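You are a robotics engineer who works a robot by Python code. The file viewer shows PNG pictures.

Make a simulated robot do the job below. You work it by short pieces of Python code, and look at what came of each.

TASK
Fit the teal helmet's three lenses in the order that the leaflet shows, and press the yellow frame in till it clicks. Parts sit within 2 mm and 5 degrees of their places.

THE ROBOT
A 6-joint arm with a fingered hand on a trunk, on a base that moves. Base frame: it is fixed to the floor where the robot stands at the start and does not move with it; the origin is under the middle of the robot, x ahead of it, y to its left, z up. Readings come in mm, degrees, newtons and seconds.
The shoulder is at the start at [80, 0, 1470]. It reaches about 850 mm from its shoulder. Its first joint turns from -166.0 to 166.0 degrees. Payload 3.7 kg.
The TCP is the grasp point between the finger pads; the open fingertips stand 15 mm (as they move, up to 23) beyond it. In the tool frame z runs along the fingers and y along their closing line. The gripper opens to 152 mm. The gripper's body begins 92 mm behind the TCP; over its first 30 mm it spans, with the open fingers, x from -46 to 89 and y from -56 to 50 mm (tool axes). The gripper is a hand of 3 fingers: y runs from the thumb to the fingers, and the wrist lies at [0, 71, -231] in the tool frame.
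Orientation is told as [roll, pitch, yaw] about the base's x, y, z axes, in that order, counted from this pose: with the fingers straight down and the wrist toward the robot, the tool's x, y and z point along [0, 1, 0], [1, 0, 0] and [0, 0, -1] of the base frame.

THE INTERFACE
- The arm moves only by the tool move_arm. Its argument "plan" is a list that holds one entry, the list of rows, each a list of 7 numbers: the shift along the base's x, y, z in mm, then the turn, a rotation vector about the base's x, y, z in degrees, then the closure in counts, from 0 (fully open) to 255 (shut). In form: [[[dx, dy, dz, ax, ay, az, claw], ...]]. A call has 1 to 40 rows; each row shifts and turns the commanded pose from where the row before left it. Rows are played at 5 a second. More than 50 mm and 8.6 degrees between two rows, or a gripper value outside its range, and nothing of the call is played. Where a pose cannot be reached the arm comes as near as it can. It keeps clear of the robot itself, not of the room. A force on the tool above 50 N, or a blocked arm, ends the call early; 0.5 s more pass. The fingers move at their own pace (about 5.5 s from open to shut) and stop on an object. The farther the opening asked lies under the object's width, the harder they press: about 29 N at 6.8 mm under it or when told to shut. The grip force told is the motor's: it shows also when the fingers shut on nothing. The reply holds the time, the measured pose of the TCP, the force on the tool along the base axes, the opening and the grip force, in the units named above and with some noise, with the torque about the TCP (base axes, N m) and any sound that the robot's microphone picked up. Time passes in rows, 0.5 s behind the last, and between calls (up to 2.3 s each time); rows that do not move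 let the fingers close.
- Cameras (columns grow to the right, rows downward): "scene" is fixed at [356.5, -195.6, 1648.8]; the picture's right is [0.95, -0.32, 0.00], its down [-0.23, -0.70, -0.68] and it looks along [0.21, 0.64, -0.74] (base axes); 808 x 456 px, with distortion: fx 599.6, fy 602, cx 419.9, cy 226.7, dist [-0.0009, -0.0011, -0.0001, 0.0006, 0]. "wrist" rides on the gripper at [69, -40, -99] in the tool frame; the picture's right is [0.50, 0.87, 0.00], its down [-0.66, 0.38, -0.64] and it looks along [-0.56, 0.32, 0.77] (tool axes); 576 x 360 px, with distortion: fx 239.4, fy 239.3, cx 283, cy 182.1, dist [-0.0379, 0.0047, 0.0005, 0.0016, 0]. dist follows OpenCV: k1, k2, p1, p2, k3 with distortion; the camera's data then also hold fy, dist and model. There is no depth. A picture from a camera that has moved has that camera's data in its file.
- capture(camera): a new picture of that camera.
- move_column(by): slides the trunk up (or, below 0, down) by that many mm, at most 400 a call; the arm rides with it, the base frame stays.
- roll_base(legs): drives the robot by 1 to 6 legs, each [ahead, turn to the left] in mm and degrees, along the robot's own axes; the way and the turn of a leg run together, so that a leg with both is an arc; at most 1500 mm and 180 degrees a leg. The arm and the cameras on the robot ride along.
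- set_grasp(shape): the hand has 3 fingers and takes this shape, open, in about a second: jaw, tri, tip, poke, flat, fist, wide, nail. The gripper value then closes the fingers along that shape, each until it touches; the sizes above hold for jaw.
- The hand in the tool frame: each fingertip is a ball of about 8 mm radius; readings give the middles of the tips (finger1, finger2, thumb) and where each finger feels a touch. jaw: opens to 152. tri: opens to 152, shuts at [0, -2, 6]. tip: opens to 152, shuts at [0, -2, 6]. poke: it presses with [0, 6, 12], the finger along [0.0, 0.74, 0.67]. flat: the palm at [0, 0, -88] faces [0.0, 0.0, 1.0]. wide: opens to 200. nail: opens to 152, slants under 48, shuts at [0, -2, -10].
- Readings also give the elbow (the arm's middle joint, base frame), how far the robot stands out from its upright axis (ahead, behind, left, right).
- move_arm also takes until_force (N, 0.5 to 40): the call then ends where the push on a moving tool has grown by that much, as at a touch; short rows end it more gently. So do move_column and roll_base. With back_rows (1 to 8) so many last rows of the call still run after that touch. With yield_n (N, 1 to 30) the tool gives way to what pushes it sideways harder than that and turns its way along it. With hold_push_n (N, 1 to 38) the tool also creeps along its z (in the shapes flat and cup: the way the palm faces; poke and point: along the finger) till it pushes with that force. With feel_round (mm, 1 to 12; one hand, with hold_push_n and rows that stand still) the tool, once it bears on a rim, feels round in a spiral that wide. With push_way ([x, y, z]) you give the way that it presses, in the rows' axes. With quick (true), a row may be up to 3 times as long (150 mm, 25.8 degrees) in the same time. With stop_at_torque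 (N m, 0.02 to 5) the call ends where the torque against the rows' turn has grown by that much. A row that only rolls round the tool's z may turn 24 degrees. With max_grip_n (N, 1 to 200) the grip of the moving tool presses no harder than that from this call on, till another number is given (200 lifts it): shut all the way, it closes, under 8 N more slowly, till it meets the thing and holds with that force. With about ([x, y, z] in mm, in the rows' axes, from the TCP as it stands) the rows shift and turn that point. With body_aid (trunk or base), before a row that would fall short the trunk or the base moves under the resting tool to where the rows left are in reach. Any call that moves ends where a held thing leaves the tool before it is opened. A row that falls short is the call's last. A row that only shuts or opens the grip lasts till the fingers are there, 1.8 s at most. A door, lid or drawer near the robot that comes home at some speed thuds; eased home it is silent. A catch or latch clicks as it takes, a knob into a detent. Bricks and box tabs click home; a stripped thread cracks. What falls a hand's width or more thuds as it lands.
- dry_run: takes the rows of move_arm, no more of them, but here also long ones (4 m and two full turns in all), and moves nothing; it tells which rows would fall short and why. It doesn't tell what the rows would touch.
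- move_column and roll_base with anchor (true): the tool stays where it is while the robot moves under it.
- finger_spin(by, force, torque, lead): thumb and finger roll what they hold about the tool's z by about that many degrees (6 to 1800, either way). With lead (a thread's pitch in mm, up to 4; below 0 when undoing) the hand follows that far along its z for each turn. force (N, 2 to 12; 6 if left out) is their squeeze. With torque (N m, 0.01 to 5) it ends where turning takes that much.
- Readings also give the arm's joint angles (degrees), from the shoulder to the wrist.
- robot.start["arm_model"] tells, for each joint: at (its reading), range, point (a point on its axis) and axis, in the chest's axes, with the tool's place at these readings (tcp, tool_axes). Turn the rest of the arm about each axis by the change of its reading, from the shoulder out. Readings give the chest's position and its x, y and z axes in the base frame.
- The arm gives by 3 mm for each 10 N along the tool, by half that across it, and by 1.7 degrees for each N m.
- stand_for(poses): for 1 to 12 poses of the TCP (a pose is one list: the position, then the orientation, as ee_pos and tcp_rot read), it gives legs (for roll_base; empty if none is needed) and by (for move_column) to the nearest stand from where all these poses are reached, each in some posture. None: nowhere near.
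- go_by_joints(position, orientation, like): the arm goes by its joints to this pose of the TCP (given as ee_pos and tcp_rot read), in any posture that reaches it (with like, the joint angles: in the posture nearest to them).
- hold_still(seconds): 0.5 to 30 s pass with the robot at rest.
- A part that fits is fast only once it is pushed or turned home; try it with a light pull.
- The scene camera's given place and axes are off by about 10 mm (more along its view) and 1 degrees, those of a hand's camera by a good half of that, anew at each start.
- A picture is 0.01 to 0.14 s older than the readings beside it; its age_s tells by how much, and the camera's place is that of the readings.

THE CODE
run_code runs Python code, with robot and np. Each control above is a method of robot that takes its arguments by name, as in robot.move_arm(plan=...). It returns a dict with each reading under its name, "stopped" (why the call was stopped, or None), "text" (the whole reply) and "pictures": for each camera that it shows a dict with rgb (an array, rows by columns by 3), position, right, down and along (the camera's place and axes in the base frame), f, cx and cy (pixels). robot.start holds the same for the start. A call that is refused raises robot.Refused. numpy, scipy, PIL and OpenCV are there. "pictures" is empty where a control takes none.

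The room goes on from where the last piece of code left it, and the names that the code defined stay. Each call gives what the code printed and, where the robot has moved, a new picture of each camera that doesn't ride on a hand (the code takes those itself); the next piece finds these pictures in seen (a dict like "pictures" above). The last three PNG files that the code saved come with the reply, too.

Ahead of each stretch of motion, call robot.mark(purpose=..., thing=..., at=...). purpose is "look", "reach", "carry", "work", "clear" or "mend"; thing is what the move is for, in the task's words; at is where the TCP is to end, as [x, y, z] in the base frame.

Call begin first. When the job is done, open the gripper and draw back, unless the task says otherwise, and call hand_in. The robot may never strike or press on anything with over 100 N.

Request:
begin()

```text
The code runs in /workdir/runs/start0.
clock: 0.0
ee_pos: [195.0, 432.7, 988.0]
tcp_rot: [0.0, 0.0, 0.0]
force: [0.3, 0.0, 0.2]
torque: [0.0, 0.0, -0.04]
width: 151.9
finger_force: 0.2
shape: jaw
fingertips: [[73.3, 41.1, 5.9], [-73.0, 42.7, 6.7], [0.2, -83.9, 5.5]]
joint angles: [-66.7, 31.4, 0.0, 70.8, 40.4, -114.2, 79.9]
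elbow: [162.6, 191.3, 1197.2]
trunk travel left (down, up): [-831.0, 9.0]
robot x, y, heading: [1.0, 1.8, 0.3]
stands out: [321.0, 268.0, 528.0, 304.0]
chest position: [0.3, 0.8, 1470.1]
chest axes: [[1.0, 0.0, 0.0], [0.0, 1.0, -0.0001], [0.0, 0.0001, 1.0]]
at 0 s; pictures: scene
```

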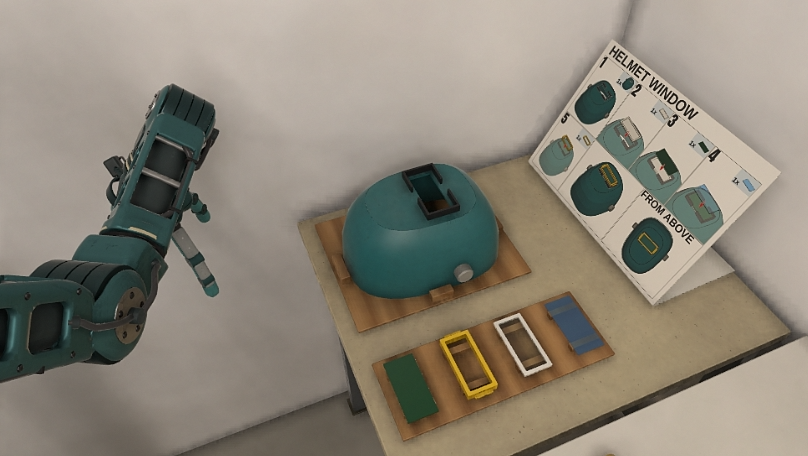

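```python
from PIL import Image
import cv2, json
s=robot.start
print({k:v for k,v in s.items() if k not in('pictures',)})
p=robot.capture(camera='scene')
print(p.keys())
P=p['pictures']['scene']
print({k:v for k,v in P.items() if k!='rgb'})
im=Image.fromarray(P['rgb'])
im.crop((520,30,790,310)).resize((1350,1400),Image.LANCZOS).save('a.png')
im.crop((300,140,640,456)).resize((1360,1264),Image.LANCZOS).save('b.png')
w=robot.capture(camera='wrist')['pictures']['wrist']
print({k:v for k,v in w.items() if k!='rgb'})
Image.fromarray(w['rgb']).resize((1152,720),Image.LANCZOS).save('c.png')
```

```text
{'stopped': None, 'text': 'clock: 0.0\nee_pos: [195.0, 432.7, 988.0]\ntcp_rot: [0.0, 0.0, 0.0]\nforce: [0.3, 0.0, 0.2]\ntorque: [0.0, 0.0, -0.04]\nwidth: 151.9\nfinger_force: 0.2\nshape: jaw\nfingertips: [[73.3, 41.1, 5.9], [-73.0, 42.7, 6.7], [0.2, -83.9, 5.5]]\njoint angles: [-66.7, 31.4, 0.0, 70.8, 40.4, -114.2, 79.9]\nelbow: [162.6, 191.3, 1197.2]\ntrunk travel left (down, up): [-831.0, 9.0]\nrobot x, y, heading: [1.0, 1.8, 0.3]\nstands out: [321.0, 268.0, 528.0, 304.0]\nchest position: [0.3, 0.8, 1470.1]\nchest axes: [[1.0, 0.0, 0.0], [0.0, 1.0, -0.0001], [0.0, 0.0001, 1.0]]', 'clock': 0.0, 'ee_pos': [195.0, 432.7, 988.0], 'tcp_rot': [0.0, 0.0, 0.0], 'force': [0.3, 0.0, 0.2], 'torque': [0.0, 0.0, -0.04], 'width': 151.9, 'finger_force': 0.2, 'shape': 'jaw', 'fingertips': [[73.3, 41.1, 5.9], [-73.0, 42.7, 6.7], [0.2, -83.9, 5.5]], 'joint angles': [-66.7, 31.4, 0.0, 70.8, 40.4, -114.2, 79.9], 'elbow': [162.6, 191.3, 1197.2], 'trunk travel left (down, up)': [-831.0, 9.0], 'robot x, y, heading': [1.0, 1.8, 0.3], 'stands out': [321.0, 268.0, 528.0, 304.0], 'chest position': [0.3, 0.8, 1470.1], 'chest axes': [[1.0, 0.0, 0.0], [0.0, 1.0, -0.0001], [0.0, 0.0001, 1.0]], 'arm_model':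 {'at': [-66.74, 31.37, 0.0, 70.83, 40.36, -114.21, 79.92], 'range': [[-164.0, 164.0], [-66.0, 124.0], [0.0, 0.0], [2.0, 147.0], [-164.0, 164.0], [-115.0, 55.0], [-172.0, 172.0]], 'point': [[80.0, -0.2, 98.3], [80.0, -0.2, 0.1], [101.1, 48.8, -87.4], [162.0, 190.6, -273.1], [197.3, 272.6, -289.6], [266.0, 432.4, -252.0], [221.0, 432.4, -305.6]], 'axis': [[0.0, 0.0001, -1.0], [0.9187, -0.3949, -0.0001], [0.0, 0.0, 0.0], [0.9187, -0.3949, -0.0001], [0.386, 0.8979, 0.2116], [0.7541, -0.175, -0.633], [-0.6429, 0.0002, -0.766]], 'slides': [False, False, False, False, False, False, False], 'tcp': [195.2, 432.4, -482.5], 'tool_axes': [[0.0001, 1.0, 0.0001], [1.0, -0.0001, -0.0001], [-0.0001, 0.0001, -1.0]]}}
dict_keys(['stopped', 'text', 'taken', 'pictures'])
{'position': array([ 356.5, -195.6, 1648.8]), 'right': array([ 0.9484, -0.317 ,  0.    ]), 'down': array([-0.2338, -0.6995, -0.6753]), 'along': array([ 0.2141,  0.6404, -0.7376]), 'f': 599.6, 'cx': 419.9, 'cy': 226.7, 'fy': 602.0, 'dist': array([-0.0009, -0.0011, -0.0001,  0.0006,  0.    ]), 'model': 'radial', 'age_s': 0.069}
{'position': array([ 155.5,  501.2, 1087.1]), 'right': array([ 8.66e-01,  5.00e-01, -1.00e-04]), 'down': array([ 0.3827, -0.6624,  0.644 ]), 'along': array([ 0.3219, -0.5578, -0.7649]), 'f': 239.4, 'cx': 283.0, 'cy': 182.1, 'fy': 239.3, 'dist': array([-0.0379,  0.0047,  0.0005,  0.0016,  0.    ]), 'model': 'radial', 'age_s': 0.044}
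at 0 s; pictures: a.png, b.png, c.png
```

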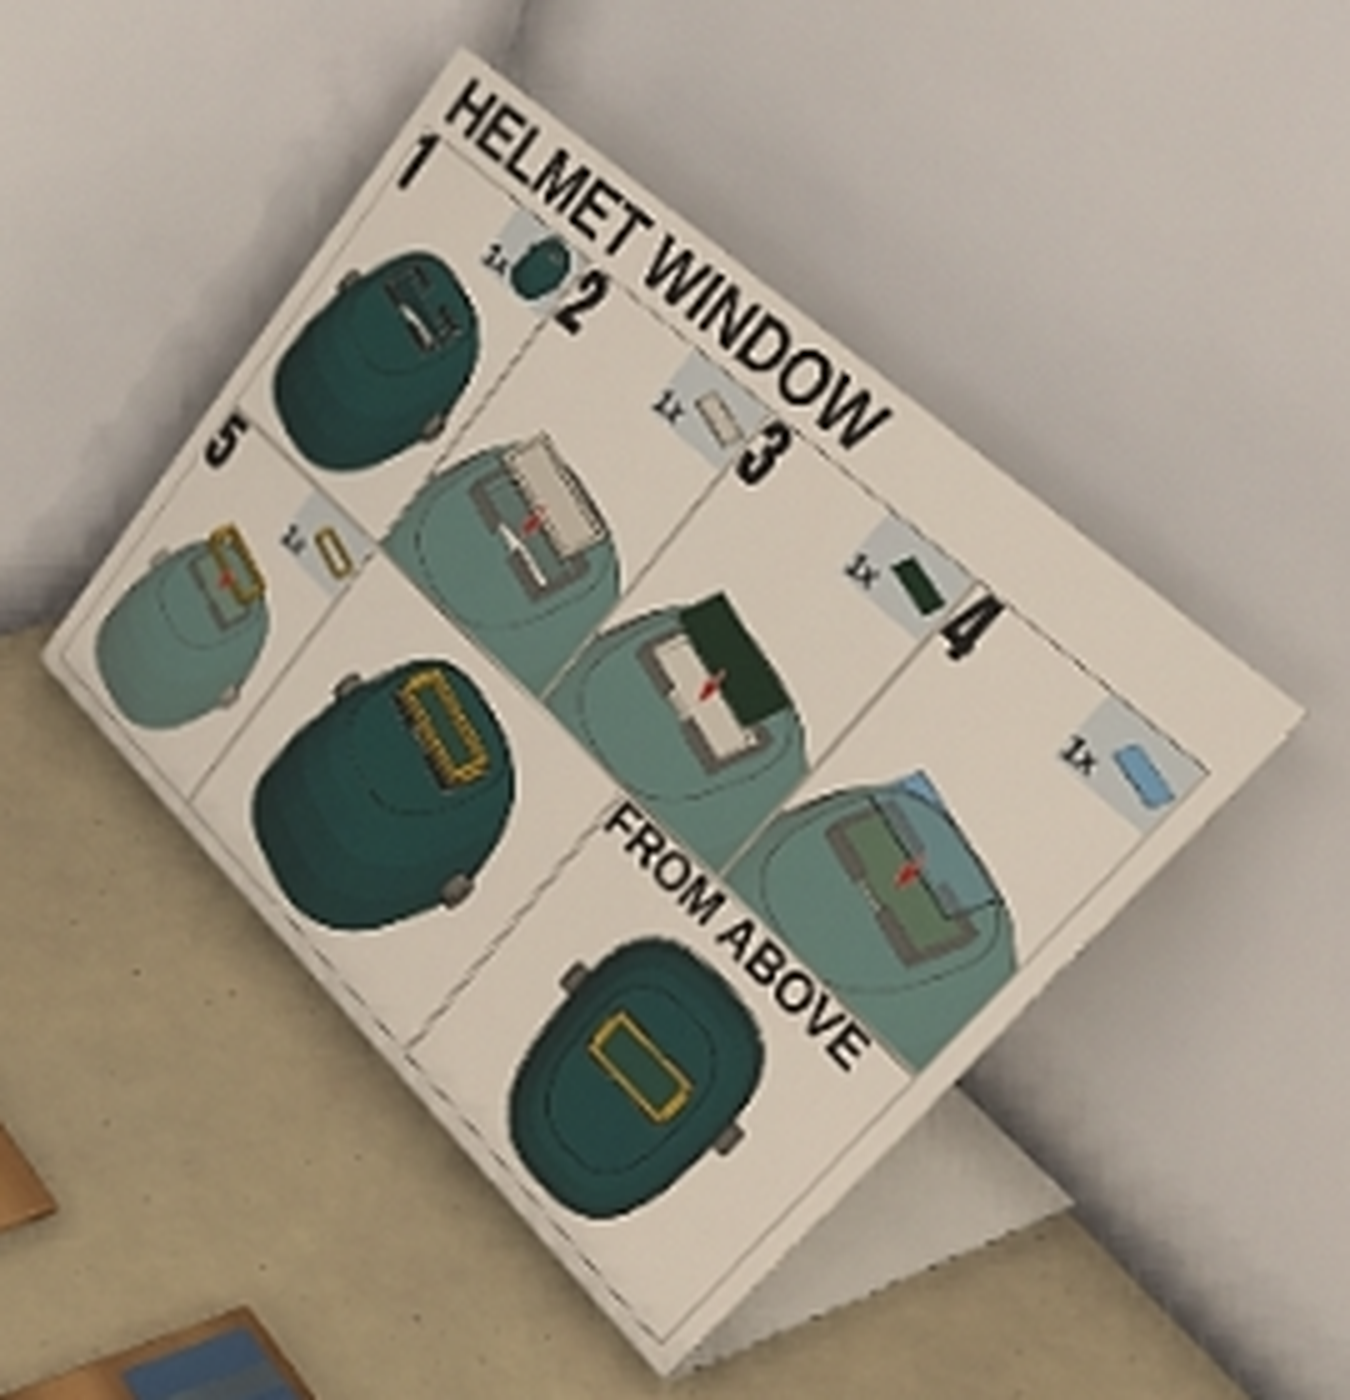

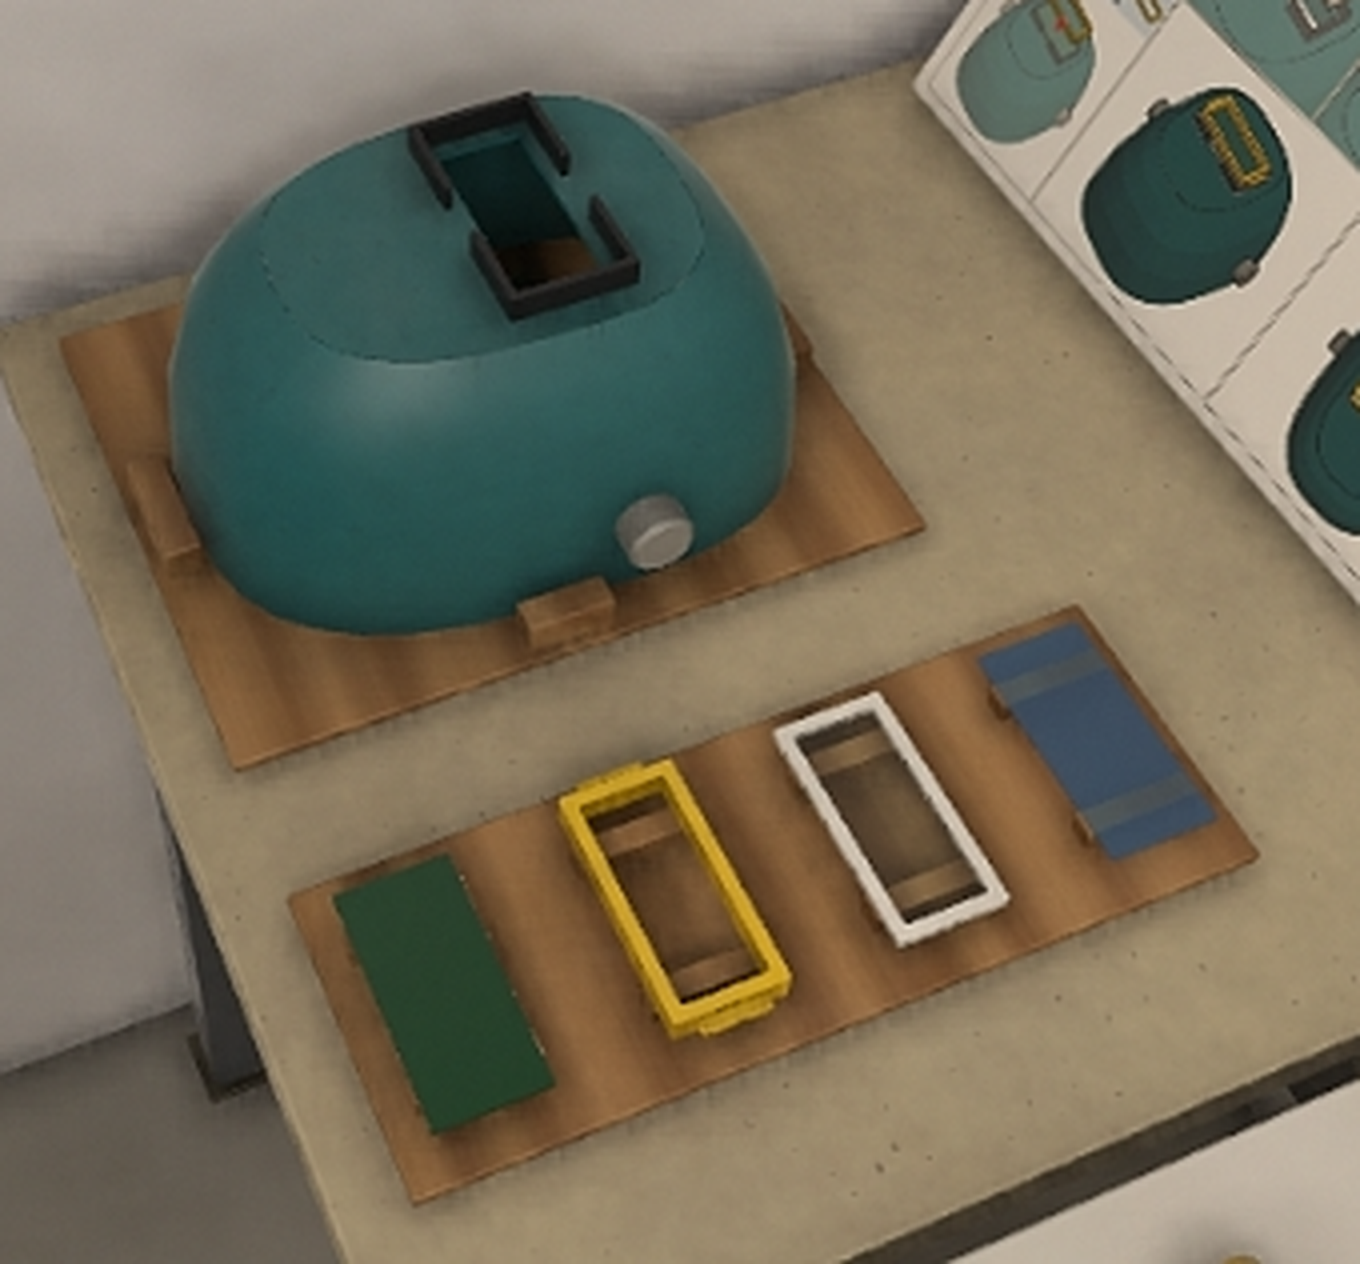

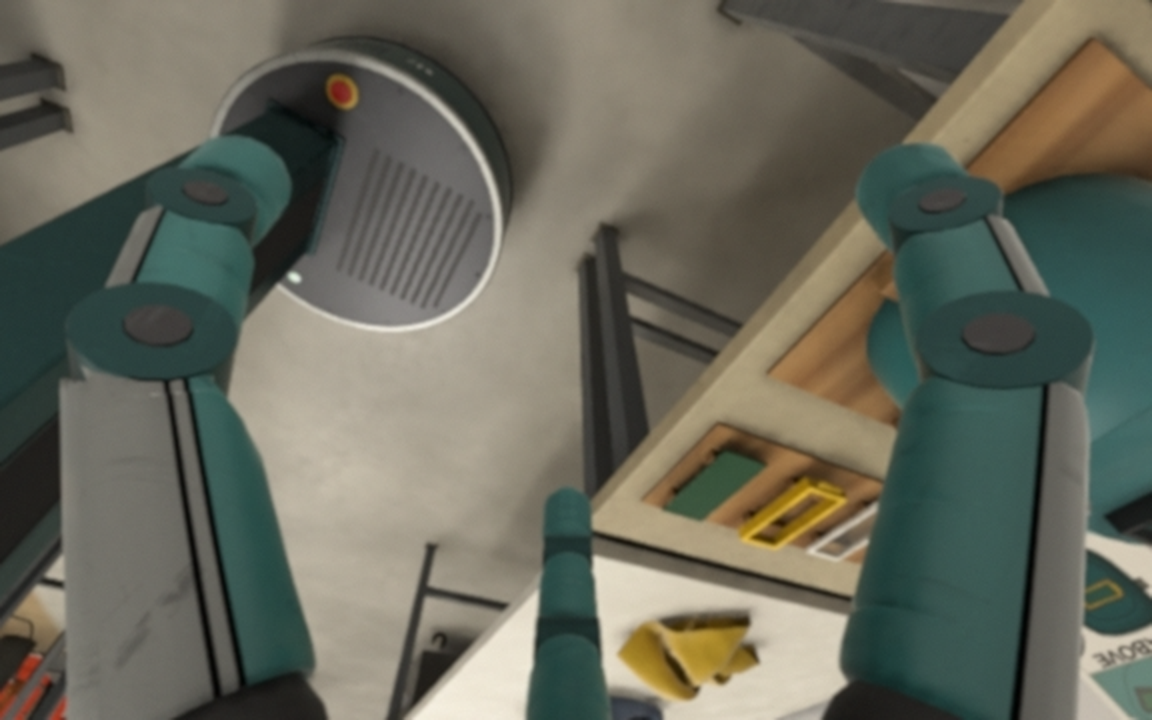

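```python
def cap(cam,n=6):
    ps=[robot.capture(camera=cam)['pictures'][cam] for _ in range(n)]
    P=dict(ps[-1]); P['f32']=np.mean([q['rgb'].astype(np.float32) for q in ps],0); P['rgb']=np.clip(P['f32']+.5,0,255).astype(np.uint8)
    for k in('position','right','down','along'): P[k]=np.mean([q[k] for q in ps],0)
    return P
def KK(P): return np.array([[P['f'],0,P['cx']],[0,P['fy'],P['cy']],[0,0,1.]])
def RR(P):
    R=np.array([P['right'],P['down'],P['along']]); u,_,v=np.linalg.svd(R); return u@v
def ray(P,uv):
    uv=np.array(uv,float).reshape(-1,1,2)
    n=cv2.undistortPoints(uv,KK(P),np.array(P['dist'])).reshape(-1,2)
    d=np.c_[n,np.ones(len(n))]@RR(P); return d/np.linalg.norm(d,axis=1)[:,None]
def onz(P,uv,z):
    d=ray(P,uv); t=(z-P['position'][2])/d[:,2]; return P['position']+d*t[:,None]
def proj(P,X):
    X=np.array(X,float).reshape(-1,3); R=RR(P); Y=(X-P['position'])@R.T
    return cv2.projectPoints(Y,np.zeros(3),np.zeros(3),KK(P),np.array(P['dist']))[0].reshape(-1,2)
def tri(obs):
    A=np.zeros((3,3));b=np.zeros(3)
    for P,uv in obs:
        d=ray(P,uv)[0];M=np.eye(3)-np.outer(d,d);A+=M;b+=M@P['position']
    X=np.linalg.solve(A,b)
    return X,[np.round(proj(P,X)[0]-uv,1) for P,uv in obs]
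from PIL import ImageDraw
def zoom(P,box,k,name,pts=None,grid=10,lines=None,gain=1):
    x0,y0,x1,y1=box
    a=P['rgb'] if gain==1 else np.clip(255*(P['f32']/255)**(1/gain),0,255).astype(np.uint8)
    im=Image.fromarray(a).crop(box).resize(((x1-x0)*k,(y1-y0)*k),Image.BICUBIC); d=ImageDraw.Draw(im)
    T=lambda u,v:((u-x0+.5)*k,(v-y0+.5)*k)
    if grid:
        for u in range(-(-x0//grid)*grid,x1,grid):
            x,_=T(u,0); d.line([(x,0),(x,6)],fill=(255,0,0)); d.text((x+2,6),str(u),fill=(255,0,0))
        for v in range(-(-y0//grid)*grid,y1,grid):
            _,y=T(0,v); d.line([(0,y),(6,y)],fill=(255,0,0)); d.text((8,y-5),str(v),fill=(255,0,0))
    if pts is not None:
        for u,v in pts:
            x,y=T(u,v); d.ellipse([x-2,y-2,x+2,y+2],fill=(255,0,255))
    if lines is not None:
        for L in lines: d.line([T(*q) for q in L],fill=(255,0,255),width=1)
    im.save(name)
S0=cap('scene',16); W0=cap('wrist',16)
src=np.float32([[612,39],[781,172],[653,305.5],[528,161]])
H=cv2.getPerspectiveTransform(src,np.float32([[0,0],[1500,0],[1500,1060],[0,1060]]))
Image.fromarray(cv2.warpPerspective(S0['rgb'],H,(1500,1060),flags=cv2.INTER_CUBIC)).save('a.png')
zoom(S0,(360,280,630,450),6,'b.png')
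zoom(W0,(300,170,460,300),9,'c.png')
```

```text
at 0 s; pictures: a.png, b.png, c.png
```

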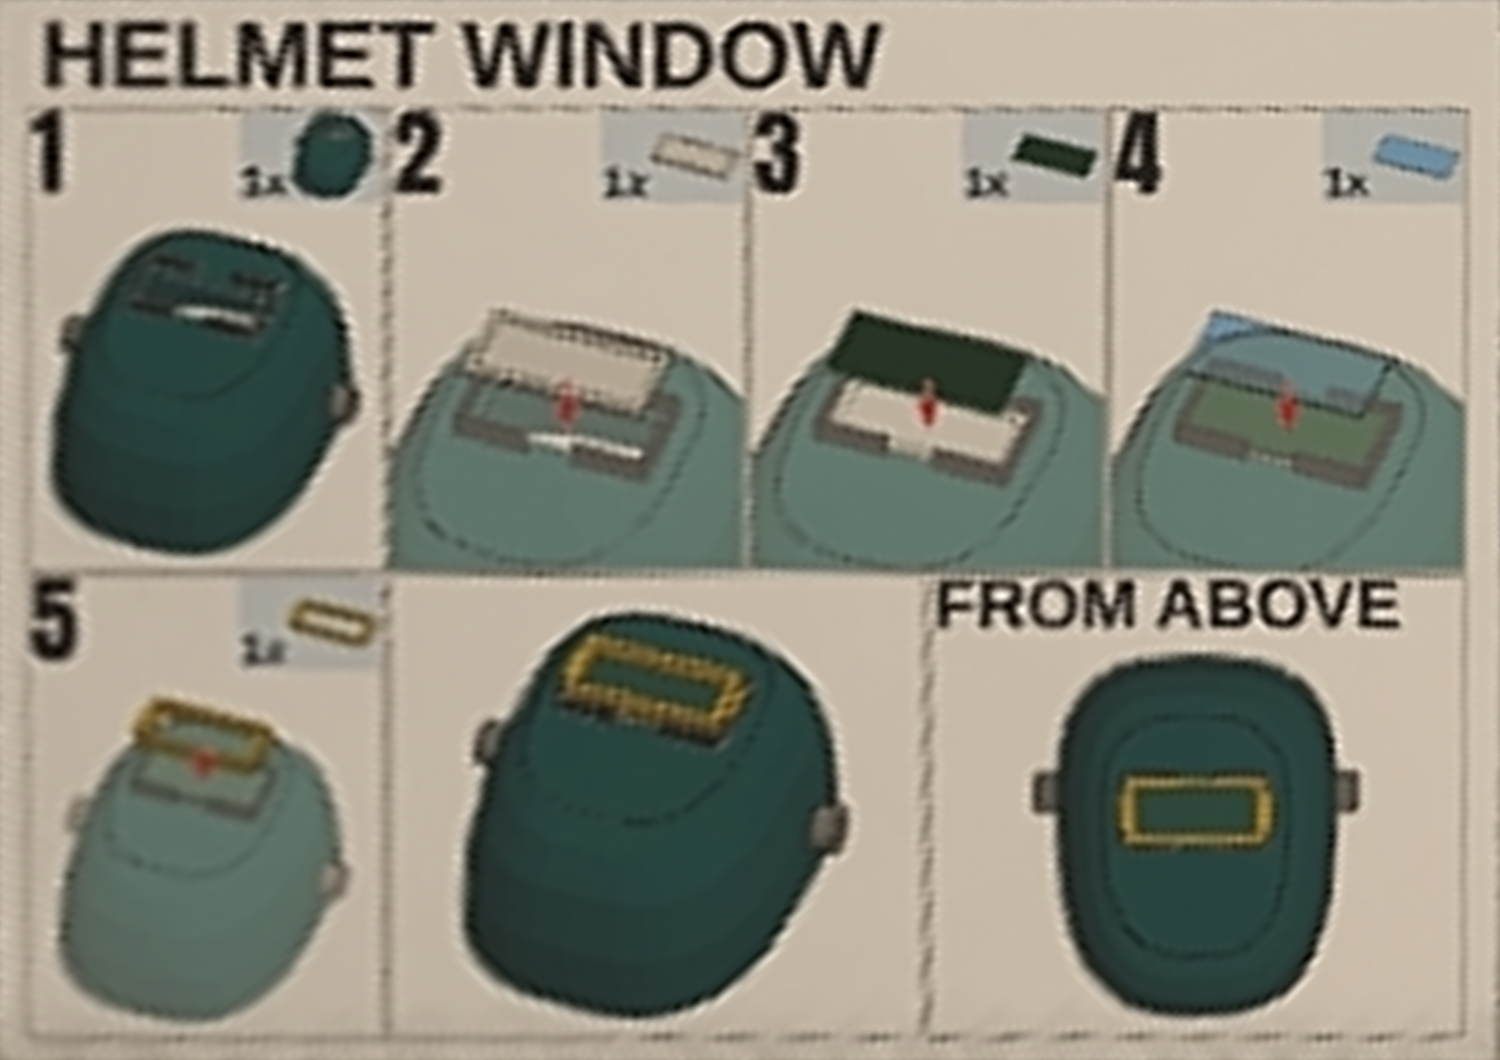

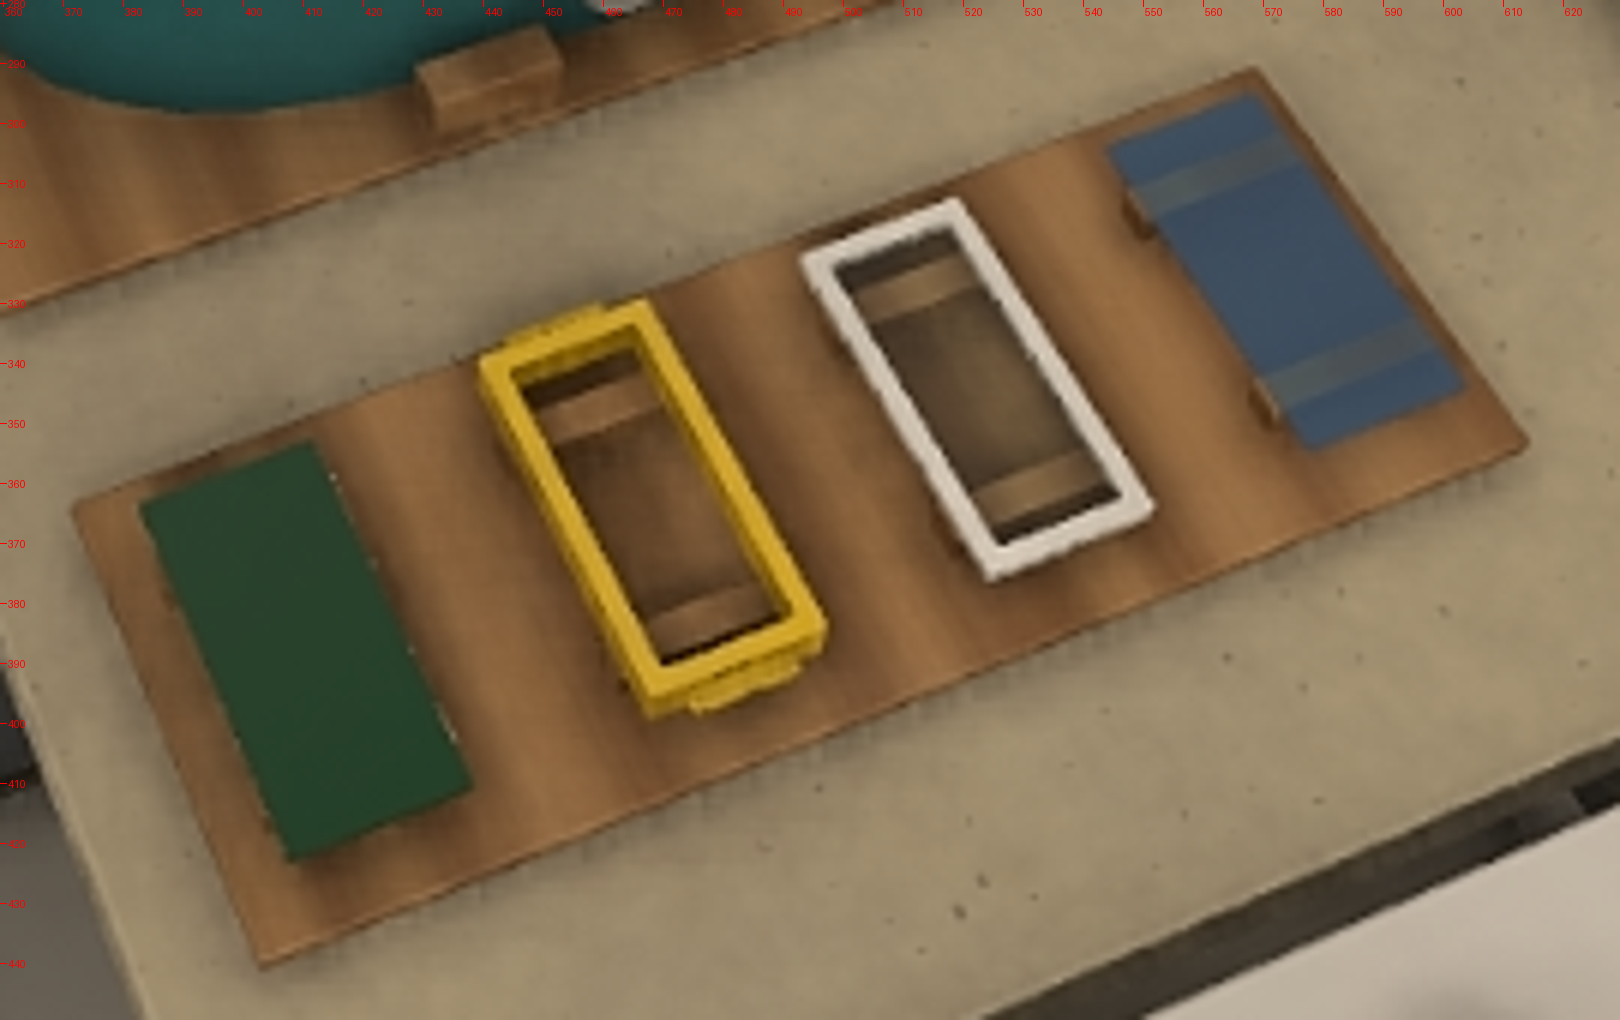

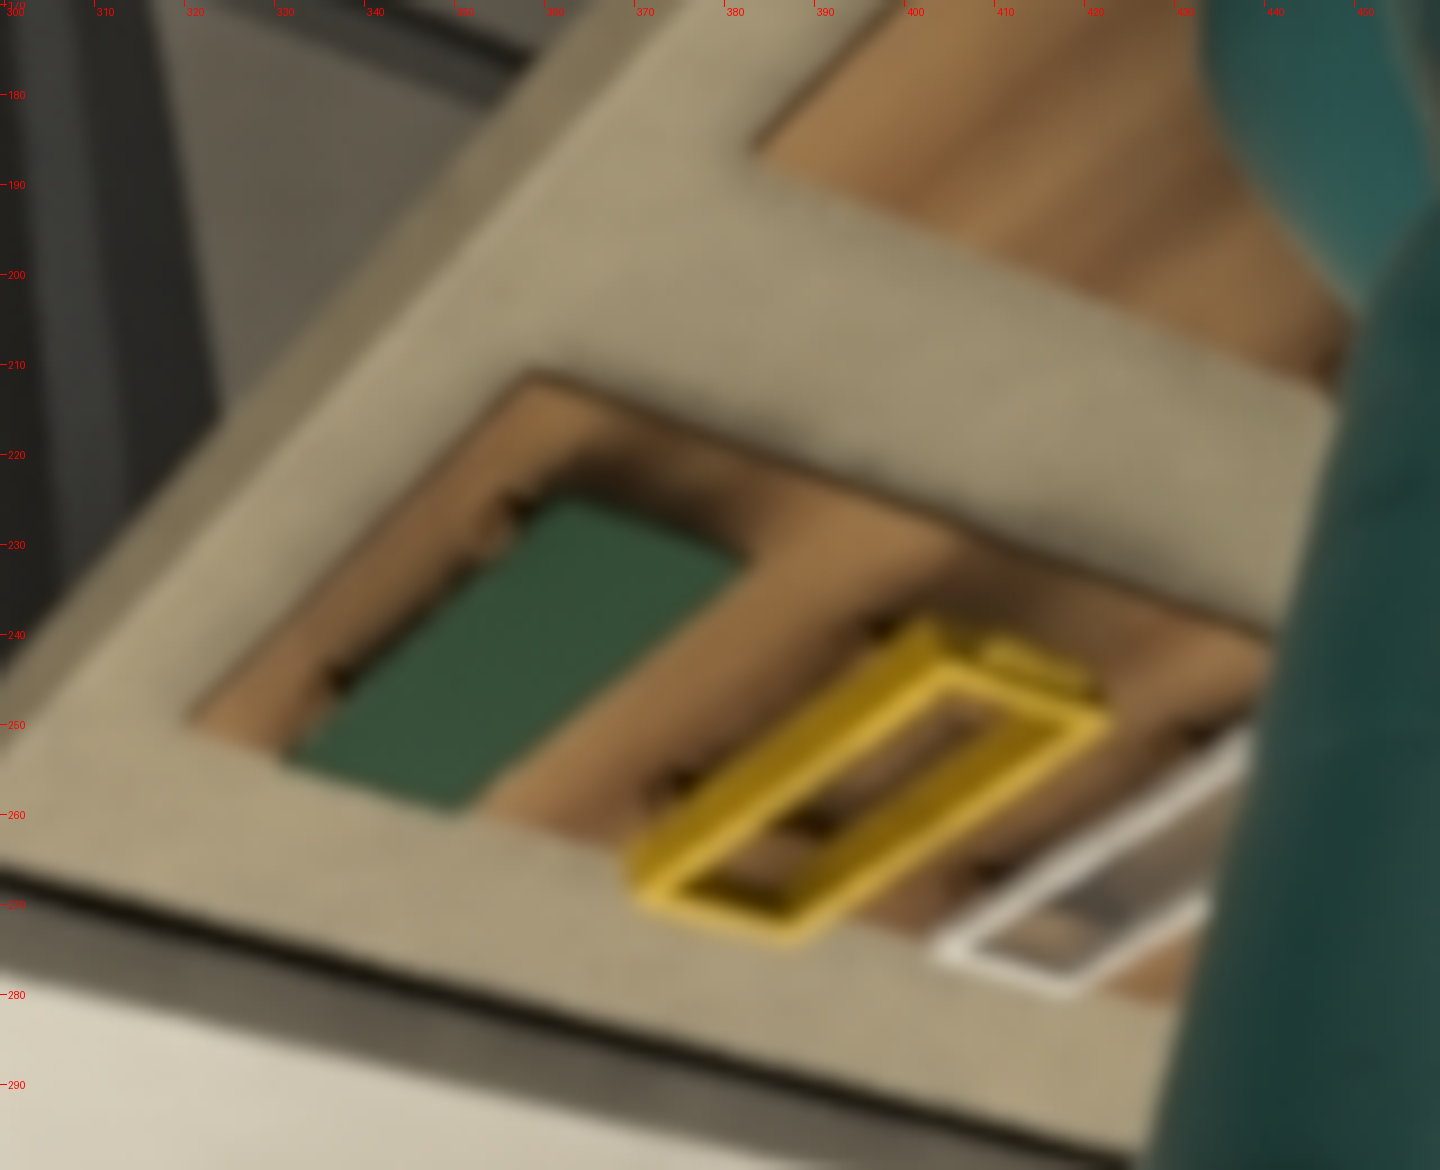

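```python
def uz(p,box,k): return np.array([p[0]/k-.5+box[0],p[1]/k-.5+box[1]])
bs=(360,280);bw=(300,170)
pairs={'boardFL':((72,510),(532,376)),'boardNL':((262,966),(188,720)),'gFL':((138,506),(567,497)),'gFR':((312,440),(752,560)),'gNR':((474,787),(455,818)),'gNL':((293,862),(280,765)),
'yFL':((479,358),(940,665)),'yFR':((645,298),(1112,717)),'yNR':((826,622),(795,945)),'yNL':((652,697),(637,903)),'wNL':((991,575),(930,958)),'wNR':((1155,505),(1072,998))}
for k,(a,b) in pairs.items():
    X,e=tri([(S0,uz(a,bs,6)),(W0,uz(b,bw,9))]); print(k,X.round(1),e)
zoom(S0,(385,150,480,235),14,'a.png',gain=1.6)
zoom(W0,(416,0,576,360),4,'c.png',gain=1.4)
```

```text
boardFL [436.8 291.9 787.9] [array([-0.3,  0.5]), array([0.5, 0.1])]
boardNL [448.  157.6 786.4] [array([-0.4,  0.4]), array([0.4, 0.1])]
gFL [452.4 278.9 803.5] [array([-0.2,  0.3]), array([0.3, 0.1])]
gFR [501.6 282.8 803.2] [array([-0.4,  0.6]), array([0.6, 0.2])]
gNR [509.8 176.8 804.4] [array([-0.3,  0.4]), array([0.3, 0.1])]
gNL [461.  172.9 803.4] [array([-0.4,  0.6]), array([0.5, 0.1])]
yFL [549.7 285.6 814.7] [array([-0.3,  0.7]), array([0.7, 0.2])]
yFR [599.7 290.1 813.6] [array([-0.2,  0.4]), array([0.4, 0.1])]
yNR [608.  185.9 814.9] [array([-0.,  0.]), array([0., 0.])]
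yNL [559.  181.2 814.7] [array([ 0.1, -0.2]), array([-0.1, -0. ])]
wNL [656.8 188.8 806.8] [array([ 0.1, -0.3]), array([-0.3, -0.1])]
wNR [706.  193.3 807.5] [array([ 0.1, -0.3]), array([-0.3, -0.1])]
at 0 s; pictures: a.png, c.png
```

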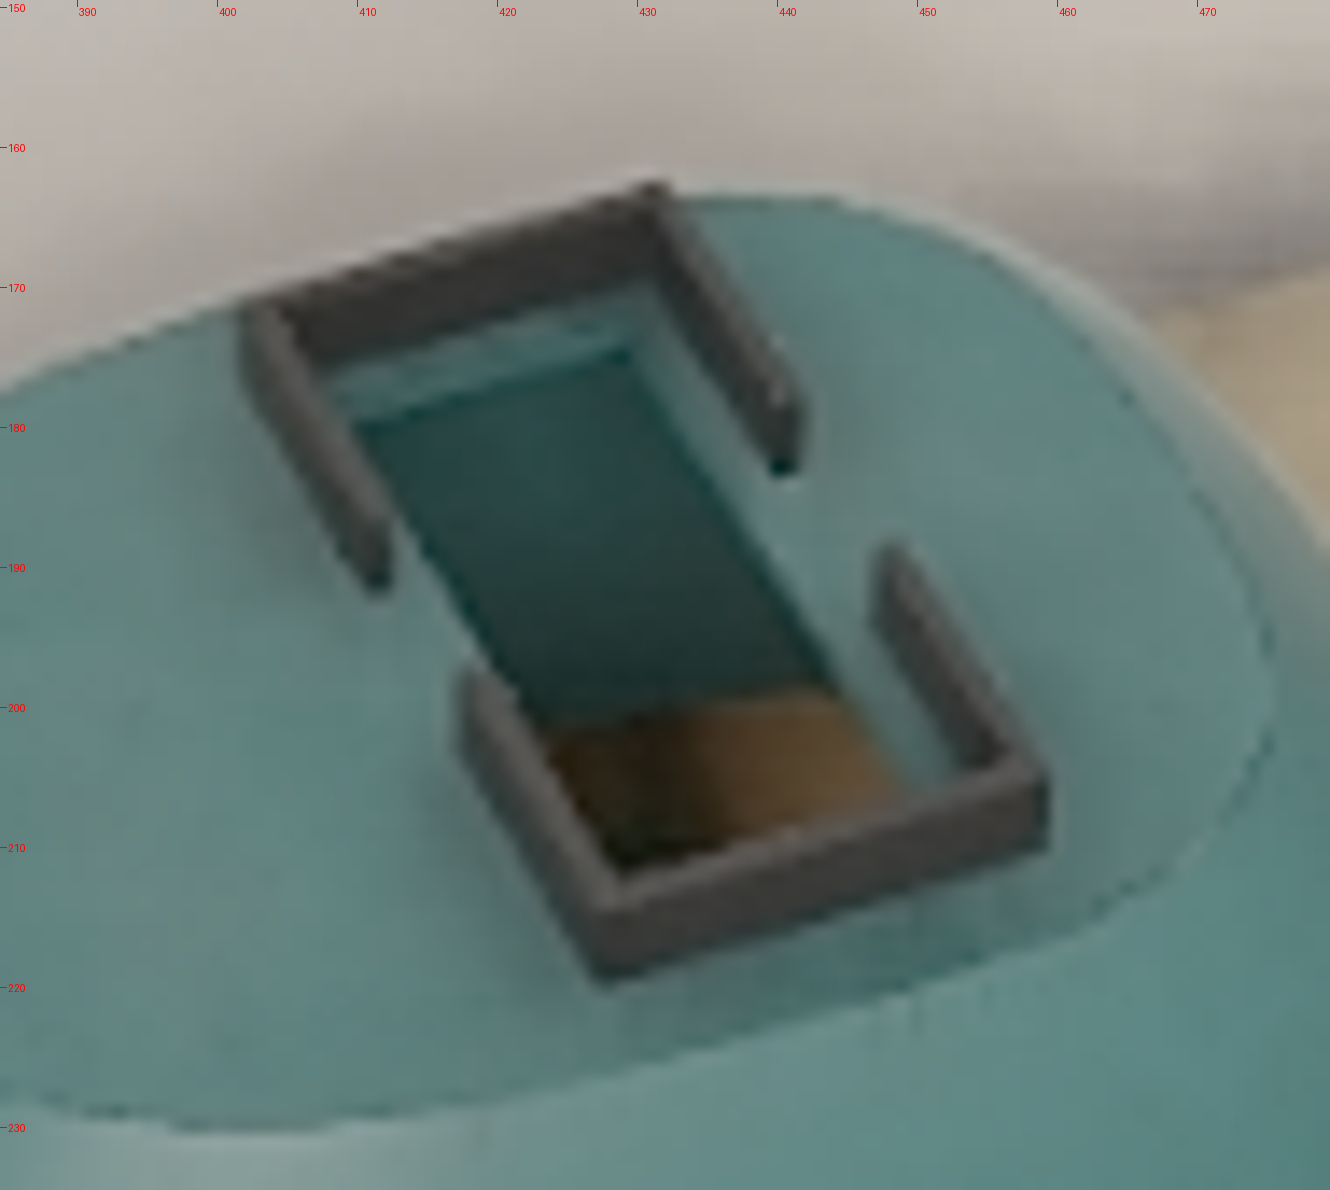

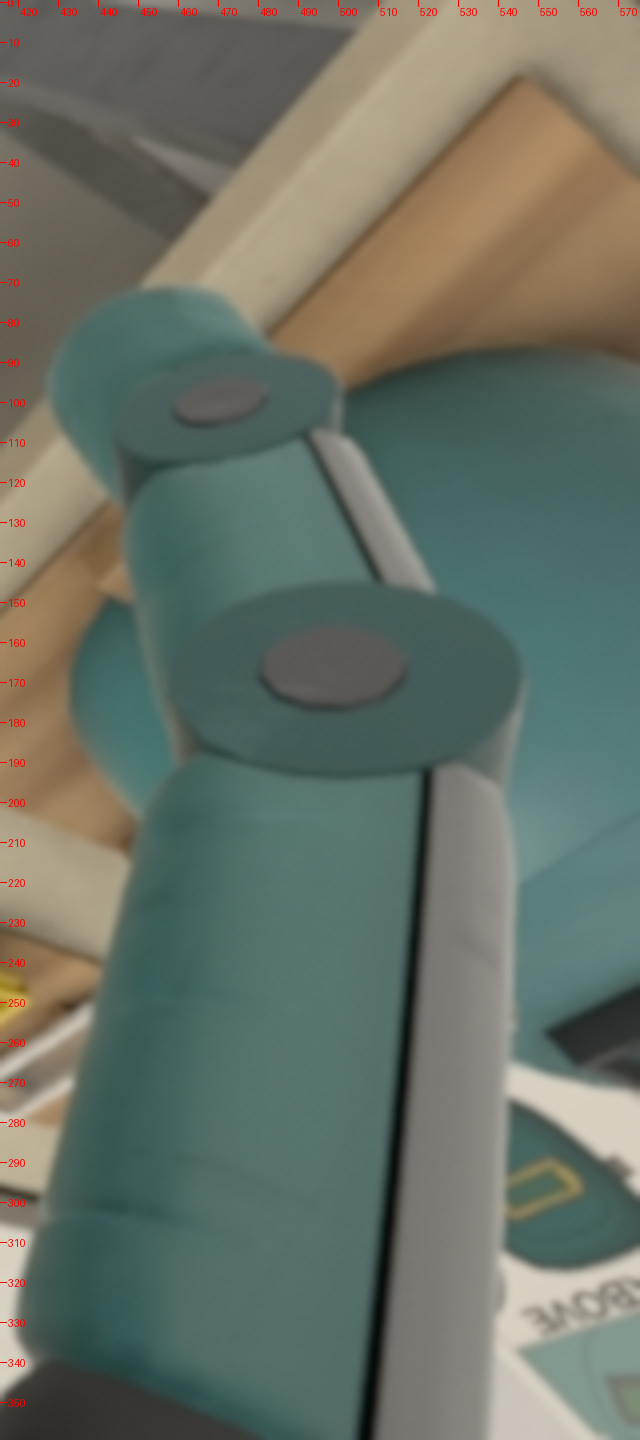

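```python
print('legs',onz(W0,[(304,114),(293,129),(361,5),(368,12)],0).round(), onz(S0,[(353,414),(347,400),(170,456),(345,392)],0).round())
print('table',onz(S0,[(298,222),(387,456),(790,336),(530,155),(520,452)],783).round())
print('leaflet',onz(S0,[(653,305.5),(528,161),(735,271)],783).round())
print('hboard',onz(S0,[(359.5,332),(531,271),(315,225)],787).round())
bx=(385,150)
rim=[uz(p,bx,14) for p in [(240,305),(665,180),(1050,770),(605,915)]]
for z in (910,930,950):
    X=onz(S0,rim,z); print(z,X.mean(0).round(1),[np.linalg.norm(X[i]-X[(i+1)%4]).round(1) for i in range(4)], np.degrees(np.arctan2(*(X[0]-X[3])[[1,0]])).round(1),np.degrees(np.arctan2(*(X[1]-X[2])[[1,0]])).round(1))
print(tri([(S0,uz((240,372),bx,14)),(W0,uz((546,1033),(416,0),4))]))
from scipy.spatial.transform import Rotation as Rot
from scipy.optimize import least_squares
AM=robot.start['arm_model']
R0=np.array([[0,1,0],[1,0,0],[0,0,-1.]]).T
def Rtool(rpy): return Rot.from_euler('xyz',rpy,degrees=True).as_matrix()@R0
def rpy_of(R): return Rot.from_matrix(R@R0.T).as_euler('xyz',degrees=True)
def fk(q):
    R=np.eye(3);t=np.zeros(3);pts=[]
    for i in range(7):
        a=np.array(AM['axis'][i]);p=np.array(AM['point'][i]); pts.append(R@p+t)
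        if np.linalg.norm(a)<.5: continue
        Ri=Rot.from_rotvec(a/np.linalg.norm(a)*np.radians(q[i]-AM['at'][i])).as_matrix()
        t=t+R@(p-Ri@p); R=R@Ri
    return R@np.array(AM['tcp'])+t, R@np.array(AM['tool_axes']).T, np.array(pts)
def Rgrasp(yaw,lean): return Rot.from_euler('z',yaw,degrees=True).as_matrix()@Rot.from_euler('y',lean,degrees=True).as_matrix()@R0
for yaw in(-85.3,94.7):
    R=Rgrasp(yaw,20); print(rpy_of(R),'thumb',(R@[0,-38.7,15]).round(),'fingers',(R@[0,19.3,15]).round(),'wrist',(R@[0,71,-231]).round())
    poses=[list(np.array(c)-R@[0,19.3,15])+list(rpy_of(R)) for c in [(677,244,805),(481,228,803),(775,252,803),(579,236,808),(570,385,935),(570,385,1010),(775,252,900),(481,228,990)]]
    print(robot.stand_for(poses=[[float(x) for x in p] for p in poses])['text'])
```

```text
legs [[486. 129.   0.]
 [482.  35.   0.]
 [433. 597.   0.]
 [470. 594.   0.]] [[418. 601.   0.]
 [412. 649.   0.]
 [-92. 643.   0.]
 [412. 676.   0.]]
table [[ 384.  644.  783.]
 [ 420.  145.  783.]
 [1118.  124.  783.]
 [ 905.  681.  783.]
 [ 606.   89.  783.]]
leaflet [[ 935.  251.  783.]
 [ 892.  665.  783.]
 [1121.  269.  783.]]
hboard [[435. 358. 787.]
 [764. 385. 787.]
 [414. 622. 787.]]
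910 [617.6 529.5 910. ] [np.float64(60.8), np.float64(118.4), np.float64(60.4), np.float64(118.8)] 94.6 94.4
930 [610.5 509.9 930. ] [np.float64(59.2), np.float64(115.2), np.float64(58.8), np.float64(115.6)] 94.6 94.4
950 [603.4 490.3 950. ] [np.float64(57.5), np.float64(112.0), np.float64(57.1), np.float64(112.4)] 94.6 94.4
(array([543.38221814, 470.92726277, 967.52504763]), [array([-2.8, 19.6]), array([43.6, 13.5])])
[ 6.36110936e-15  2.00000000e+01 -8.53000000e+01] thumb [-3. 41. -1.] fingers [  1. -13. -21.] wrist [  12. -145.  193.]
legs: [[0.0, -38.7], [480.2, 0.0], [0.0, 98.7]]
by: -200.0
[ 0.  20.  94.7] thumb [  3. -41.  -1.] fingers [ -1.  13. -21.] wrist [-12. 145. 193.]
legs: None
by: None
at 0 s; pictures: scene
```

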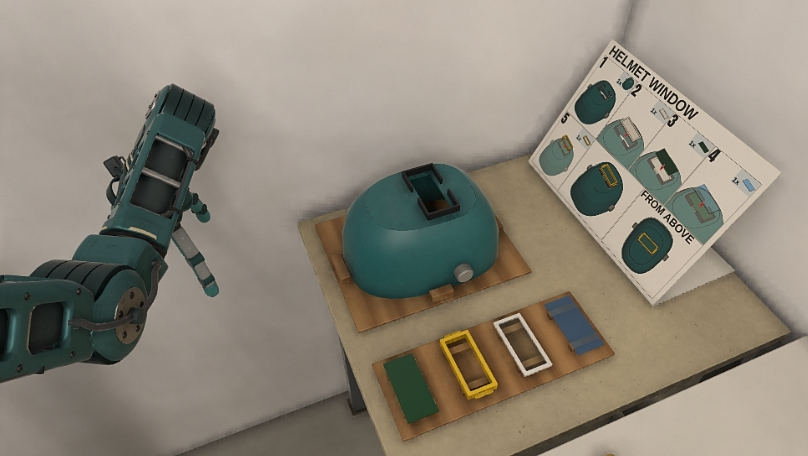

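```python
RG=np.array(AM['range']); IDX=[0,1,3,4,5,6]
def ik(pos,R,stand,q0):
    bx_,by_,h,zc=stand; Rz=Rot.from_euler('z',h,degrees=True).as_matrix()
    pl=Rz.T@(np.array(pos)-[bx_,by_,zc]); Rl=Rz.T@R
    def f(x):
        q=np.zeros(7);q[IDX]=x;p,Rr,_=fk(q)
        return np.r_[p-pl,300*Rot.from_matrix(Rr@Rl.T).as_rotvec()]
    r=least_squares(f,np.array(q0)[IDX]); q=np.zeros(7);q[IDX]=r.x
    pts=fk(q)[2]@Rz.T+[bx_,by_,zc]
    return q,np.linalg.norm(r.fun),pts
Rg=Rgrasp(-85.3,20); PIN=np.array([0,19.3,15])
T={'w':(677,244,805),'g':(481,228,803),'b':(775,252,803),'y':(579,236,808),'h':(610,507,932),'hup':(610,507,1000),'gup':(500,280,980),'bup':(740,300,980)}
qs=np.array(AM['at'])
for stand in [(170,0,0,1270),(170,0,0,1220),(170,0,0,1170),(200,150,30,1270),(240,300,0,1270),(375,-300,60,1270)]:
    print(stand)
    for k,c in T.items():
        q,e,pts=ik(np.array(c)-Rg@PIN,Rg,stand,[-20,40,0,50,-60,-80,0])
        print('  ',k,q.round(),round(e,1),'elbow',pts[3].round(),'ok' if np.all((q>=RG[:,0])&(q<=RG[:,1])) else 'LIMIT')
```

```text
(170, 0, 0, 1270)
   w [-14.  28.   0.  77.  59. -89. 108.] 0.0 elbow [434.  47. 984.] ok
   g [-22.  -4.   0. 121.  56. -90. 122.] 0.0 elbow [261.   4. 927.] ok
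   b [-13.  64.   0.   4.  64. -72.  74.] 0.0 elbow [ 563.   70. 1149.] ok
   y [-17.  12.   0. 103.  58. -92. 117.] 0.0 elbow [349.  30. 943.] ok
   h [-45.  48.   0.  67.  44. -73. 134.] 0.0 elbow [ 444.  196. 1066.] ok
   hup [-45.  53.   0.  72.  42. -80. 141.] 0.0 elbow [ 456.  208. 1092.] ok
   gup [ -30.   22.    0.  134.   56. -108.  157.] 0.0 elbow [391.  80. 968.] ok
   bup [-19.  51.   0.  71.  58. -95. 124.] 0.0 elbow [ 523.   92. 1084.] ok
(170, 0, 0, 1220)
   w [-14.  30.   0.  85.  59. -94. 116.] 0.0 elbow [443.  49. 941.] ok
   g [-22.  -0.   0. 129.  56. -97. 132.] 0.0 elbow [282.  13. 879.] ok
   b [-13.  77.   0. -17.  67. -69.  66.] 0.0 elbow [ 582.   74. 1178.] LIMIT
   y [-17.  15.   0. 110.  59. -98. 126.] 0.0 elbow [366.  35. 899.] ok
   h [-45.  51.   0.  71.  42. -78. 139.] 0.0 elbow [ 453.  205. 1034.] ok
   hup [-45.  58.   0.  73.  41. -84. 145.] 0.0 elbow [ 466.  218. 1067.] ok
   gup [ -30.   31.    0.  136.   59. -114.  167.] 0.0 elbow [430. 102. 946.] ok
   bup [-19.  56.   0.  73.  58. -99. 130.] 0.0 elbow [ 536.   96. 1057.] ok
(170, 0, 0, 1170)
   w [-14.  33.   0.  91.  60. -99. 124.] 0.0 elbow [458.  53. 902.] ok
   g [ -22.    6.    0.  135.   58. -103.  142.] 0.0 elbow [314.  25. 834.] ok
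   b [-13.  86.   0. -27.  67. -69.  65.] 0.0 elbow [ 585.   75. 1181.] LIMIT
   y [ -17.   19.    0.  116.   60. -103.  135.] 0.0 elbow [390.  43. 860.] ok
   h [-45.  56.   0.  73.  41. -83. 144.] 0.0 elbow [ 462.  215. 1008.] ok
   hup [-45.  63.   0.  73.  41. -88. 148.] 0.0 elbow [ 476.  228. 1049.] ok
   gup [ -30.   41.    0.  136.   63. -118.  176.] 0.0 elbow [466. 123. 934.] LIMIT
   bup [ -19.   61.    0.   73.   59. -101.  135.] 0.0 elbow [ 550.  100. 1036.] ok
(200, 150, 30, 1270)
   w [  41.   23.    0.   85.   64. -112.   99.] 0.0 elbow [433. 160. 970.] ok
   g [  53.   -7.    0.  124.   71. -126.  104.] 0.0 elbow [263. 193. 927.] LIMIT
   b [  38.   43.    0.   48.   60. -101.   85.] 0.0 elbow [ 526.  155. 1045.] ok
   y [  45.    8.    0.  108.   69. -119.  105.] 0.0 elbow [348. 169. 937.] LIMIT
   h [  2.  27.   0. 108.  53. -97. 139.] 0.0 elbow [436. 278. 983.] ok
   hup [   2.   35.    0.  112.   55. -104.  149.] 0.0 elbow [ 469.  295. 1012.] ok
   gup [  40.   17.    0.  146.   94. -123.  160.] 0.0 elbow [401. 167. 954.] LIMIT
   bup [  33.   44.    0.   87.   70. -114.  125.] 0.0 elbow [ 531.  178. 1048.] ok
(240, 300, 0, 1270)
   w [  27.   21.    0.   89.   67. -127.   93.] 0.0 elbow [458. 230. 964.] LIMIT
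   g [  50.   -3.    0.  120. -104. -211.  -86.] 0.0 elbow [332. 286. 927.] LIMIT
   b [  21.   37.    0.   59.   60. -116.   83.] 0.0 elbow [ 540.  215. 1020.] LIMIT
   y [  36.    8.    0.  108.   73. -137.   98.] 0.0 elbow [387. 251. 937.] LIMIT
   h [ -14.   16.    0.  128.   65. -109.  143.] 0.0 elbow [446. 331. 952.] ok
   hup [ -14.   27.    0.  133.   70. -115.  157.] 0.0 elbow [499. 345. 981.] ok
   gup [  38.   17.    0.  146.  123. -131.  163.] 0.0 elbow [424. 217. 954.] LIMIT
   bup [  17.   39.    0.   97.   82. -126.  128.] 0.0 elbow [ 553.  229. 1029.] LIMIT
(375, -300, 60, 1270)
   w [   8.   25.    0.   81. -138.   63.  -48.] 0.0 elbow [526. -92. 976.] LIMIT
   g [ -17.    8.    0.  107. -162.   58.  -19.] 0.0 elbow [ 434. -149.  937.] LIMIT
   b [  17.   40.    0.   54. -129.   60.  -64.] 0.0 elbow [ 594.  -61. 1032.] LIMIT
   y [  -2.   15.    0.   98. -148.   62.  -34.] 0.0 elbow [ 472. -121.  950.] LIMIT
   h [ -12.   72.    0.   13. -141.   30.  -47.] 39.1 elbow [ 521.   88. 1199.] ok
   hup [ -11.   78.    0.   13. -146.   36.  -40.] 30.0 elbow [ 524.   93. 1236.] ok
   gup [ -16.   32.    0.  113. -164.   86.  -11.] 0.0 elbow [ 467.  -26. 1000.] LIMIT
   bup [  10.   50.    0.   74. -141.   76.  -37.] 0.0 elbow [ 598.  -13. 1077.] LIMIT
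at 0 s; pictures: none, as the robot has not moved
```

```python
zoom(W0,(90,0,400,200),5,'a.png',gain=1.5,lines=[proj(W0,[[268*np.cos(a),268*np.sin(a),z] for a in np.linspace(0,6.283,60)]) for z in(0,250)]+[proj(W0,[[455,y,0],[455,y,740]]) for y in (140,20)])
for z in (1250,1235,1220):
  for bx_ in (150,165):
    print(z,bx_,ik(np.array((778,252,800))-Rg@PIN,Rg,(bx_,0,0,z),[-13,40,0,60,60,-85,100])[:2])
```

```text
1250 150 (array([-12.26154487,  61.49405954,   0.        ,  13.4852119 ,
        62.1631966 , -75.15988965,  80.05850731]), np.float64(9.34553565555336))
1250 165 (array([-12.4740835 ,  57.12998874,   0.        ,  22.58411867,
        61.2261866 , -78.20145619,  84.84569766]), np.float64(6.58428392659388e-11))
1235 150 (array([-12.20447756,  62.84976758,   0.        ,  13.48582185,
        61.8589501 , -76.31311873,  81.46055971]), np.float64(4.840057830177584))
1235 165 (array([-12.47449554,  54.45674056,   0.        ,  31.78529694,
        60.2002955 , -81.39733961,  90.6302688 ]), np.float64(8.907227469982979e-11))
1220 150 (array([-12.15639268,  64.22140981,   0.        ,  13.48568315,
        61.57534346, -77.44862741,  82.8631747 ]), np.float64(0.6184021377459994))
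1220 165 (array([-12.47484019,  53.35723276,   0.        ,  37.43282872,
        59.6841377 , -83.67604363,  94.60026881]), np.float64(5.487093853412819e-13))
at 0 s; pictures: a.png
```

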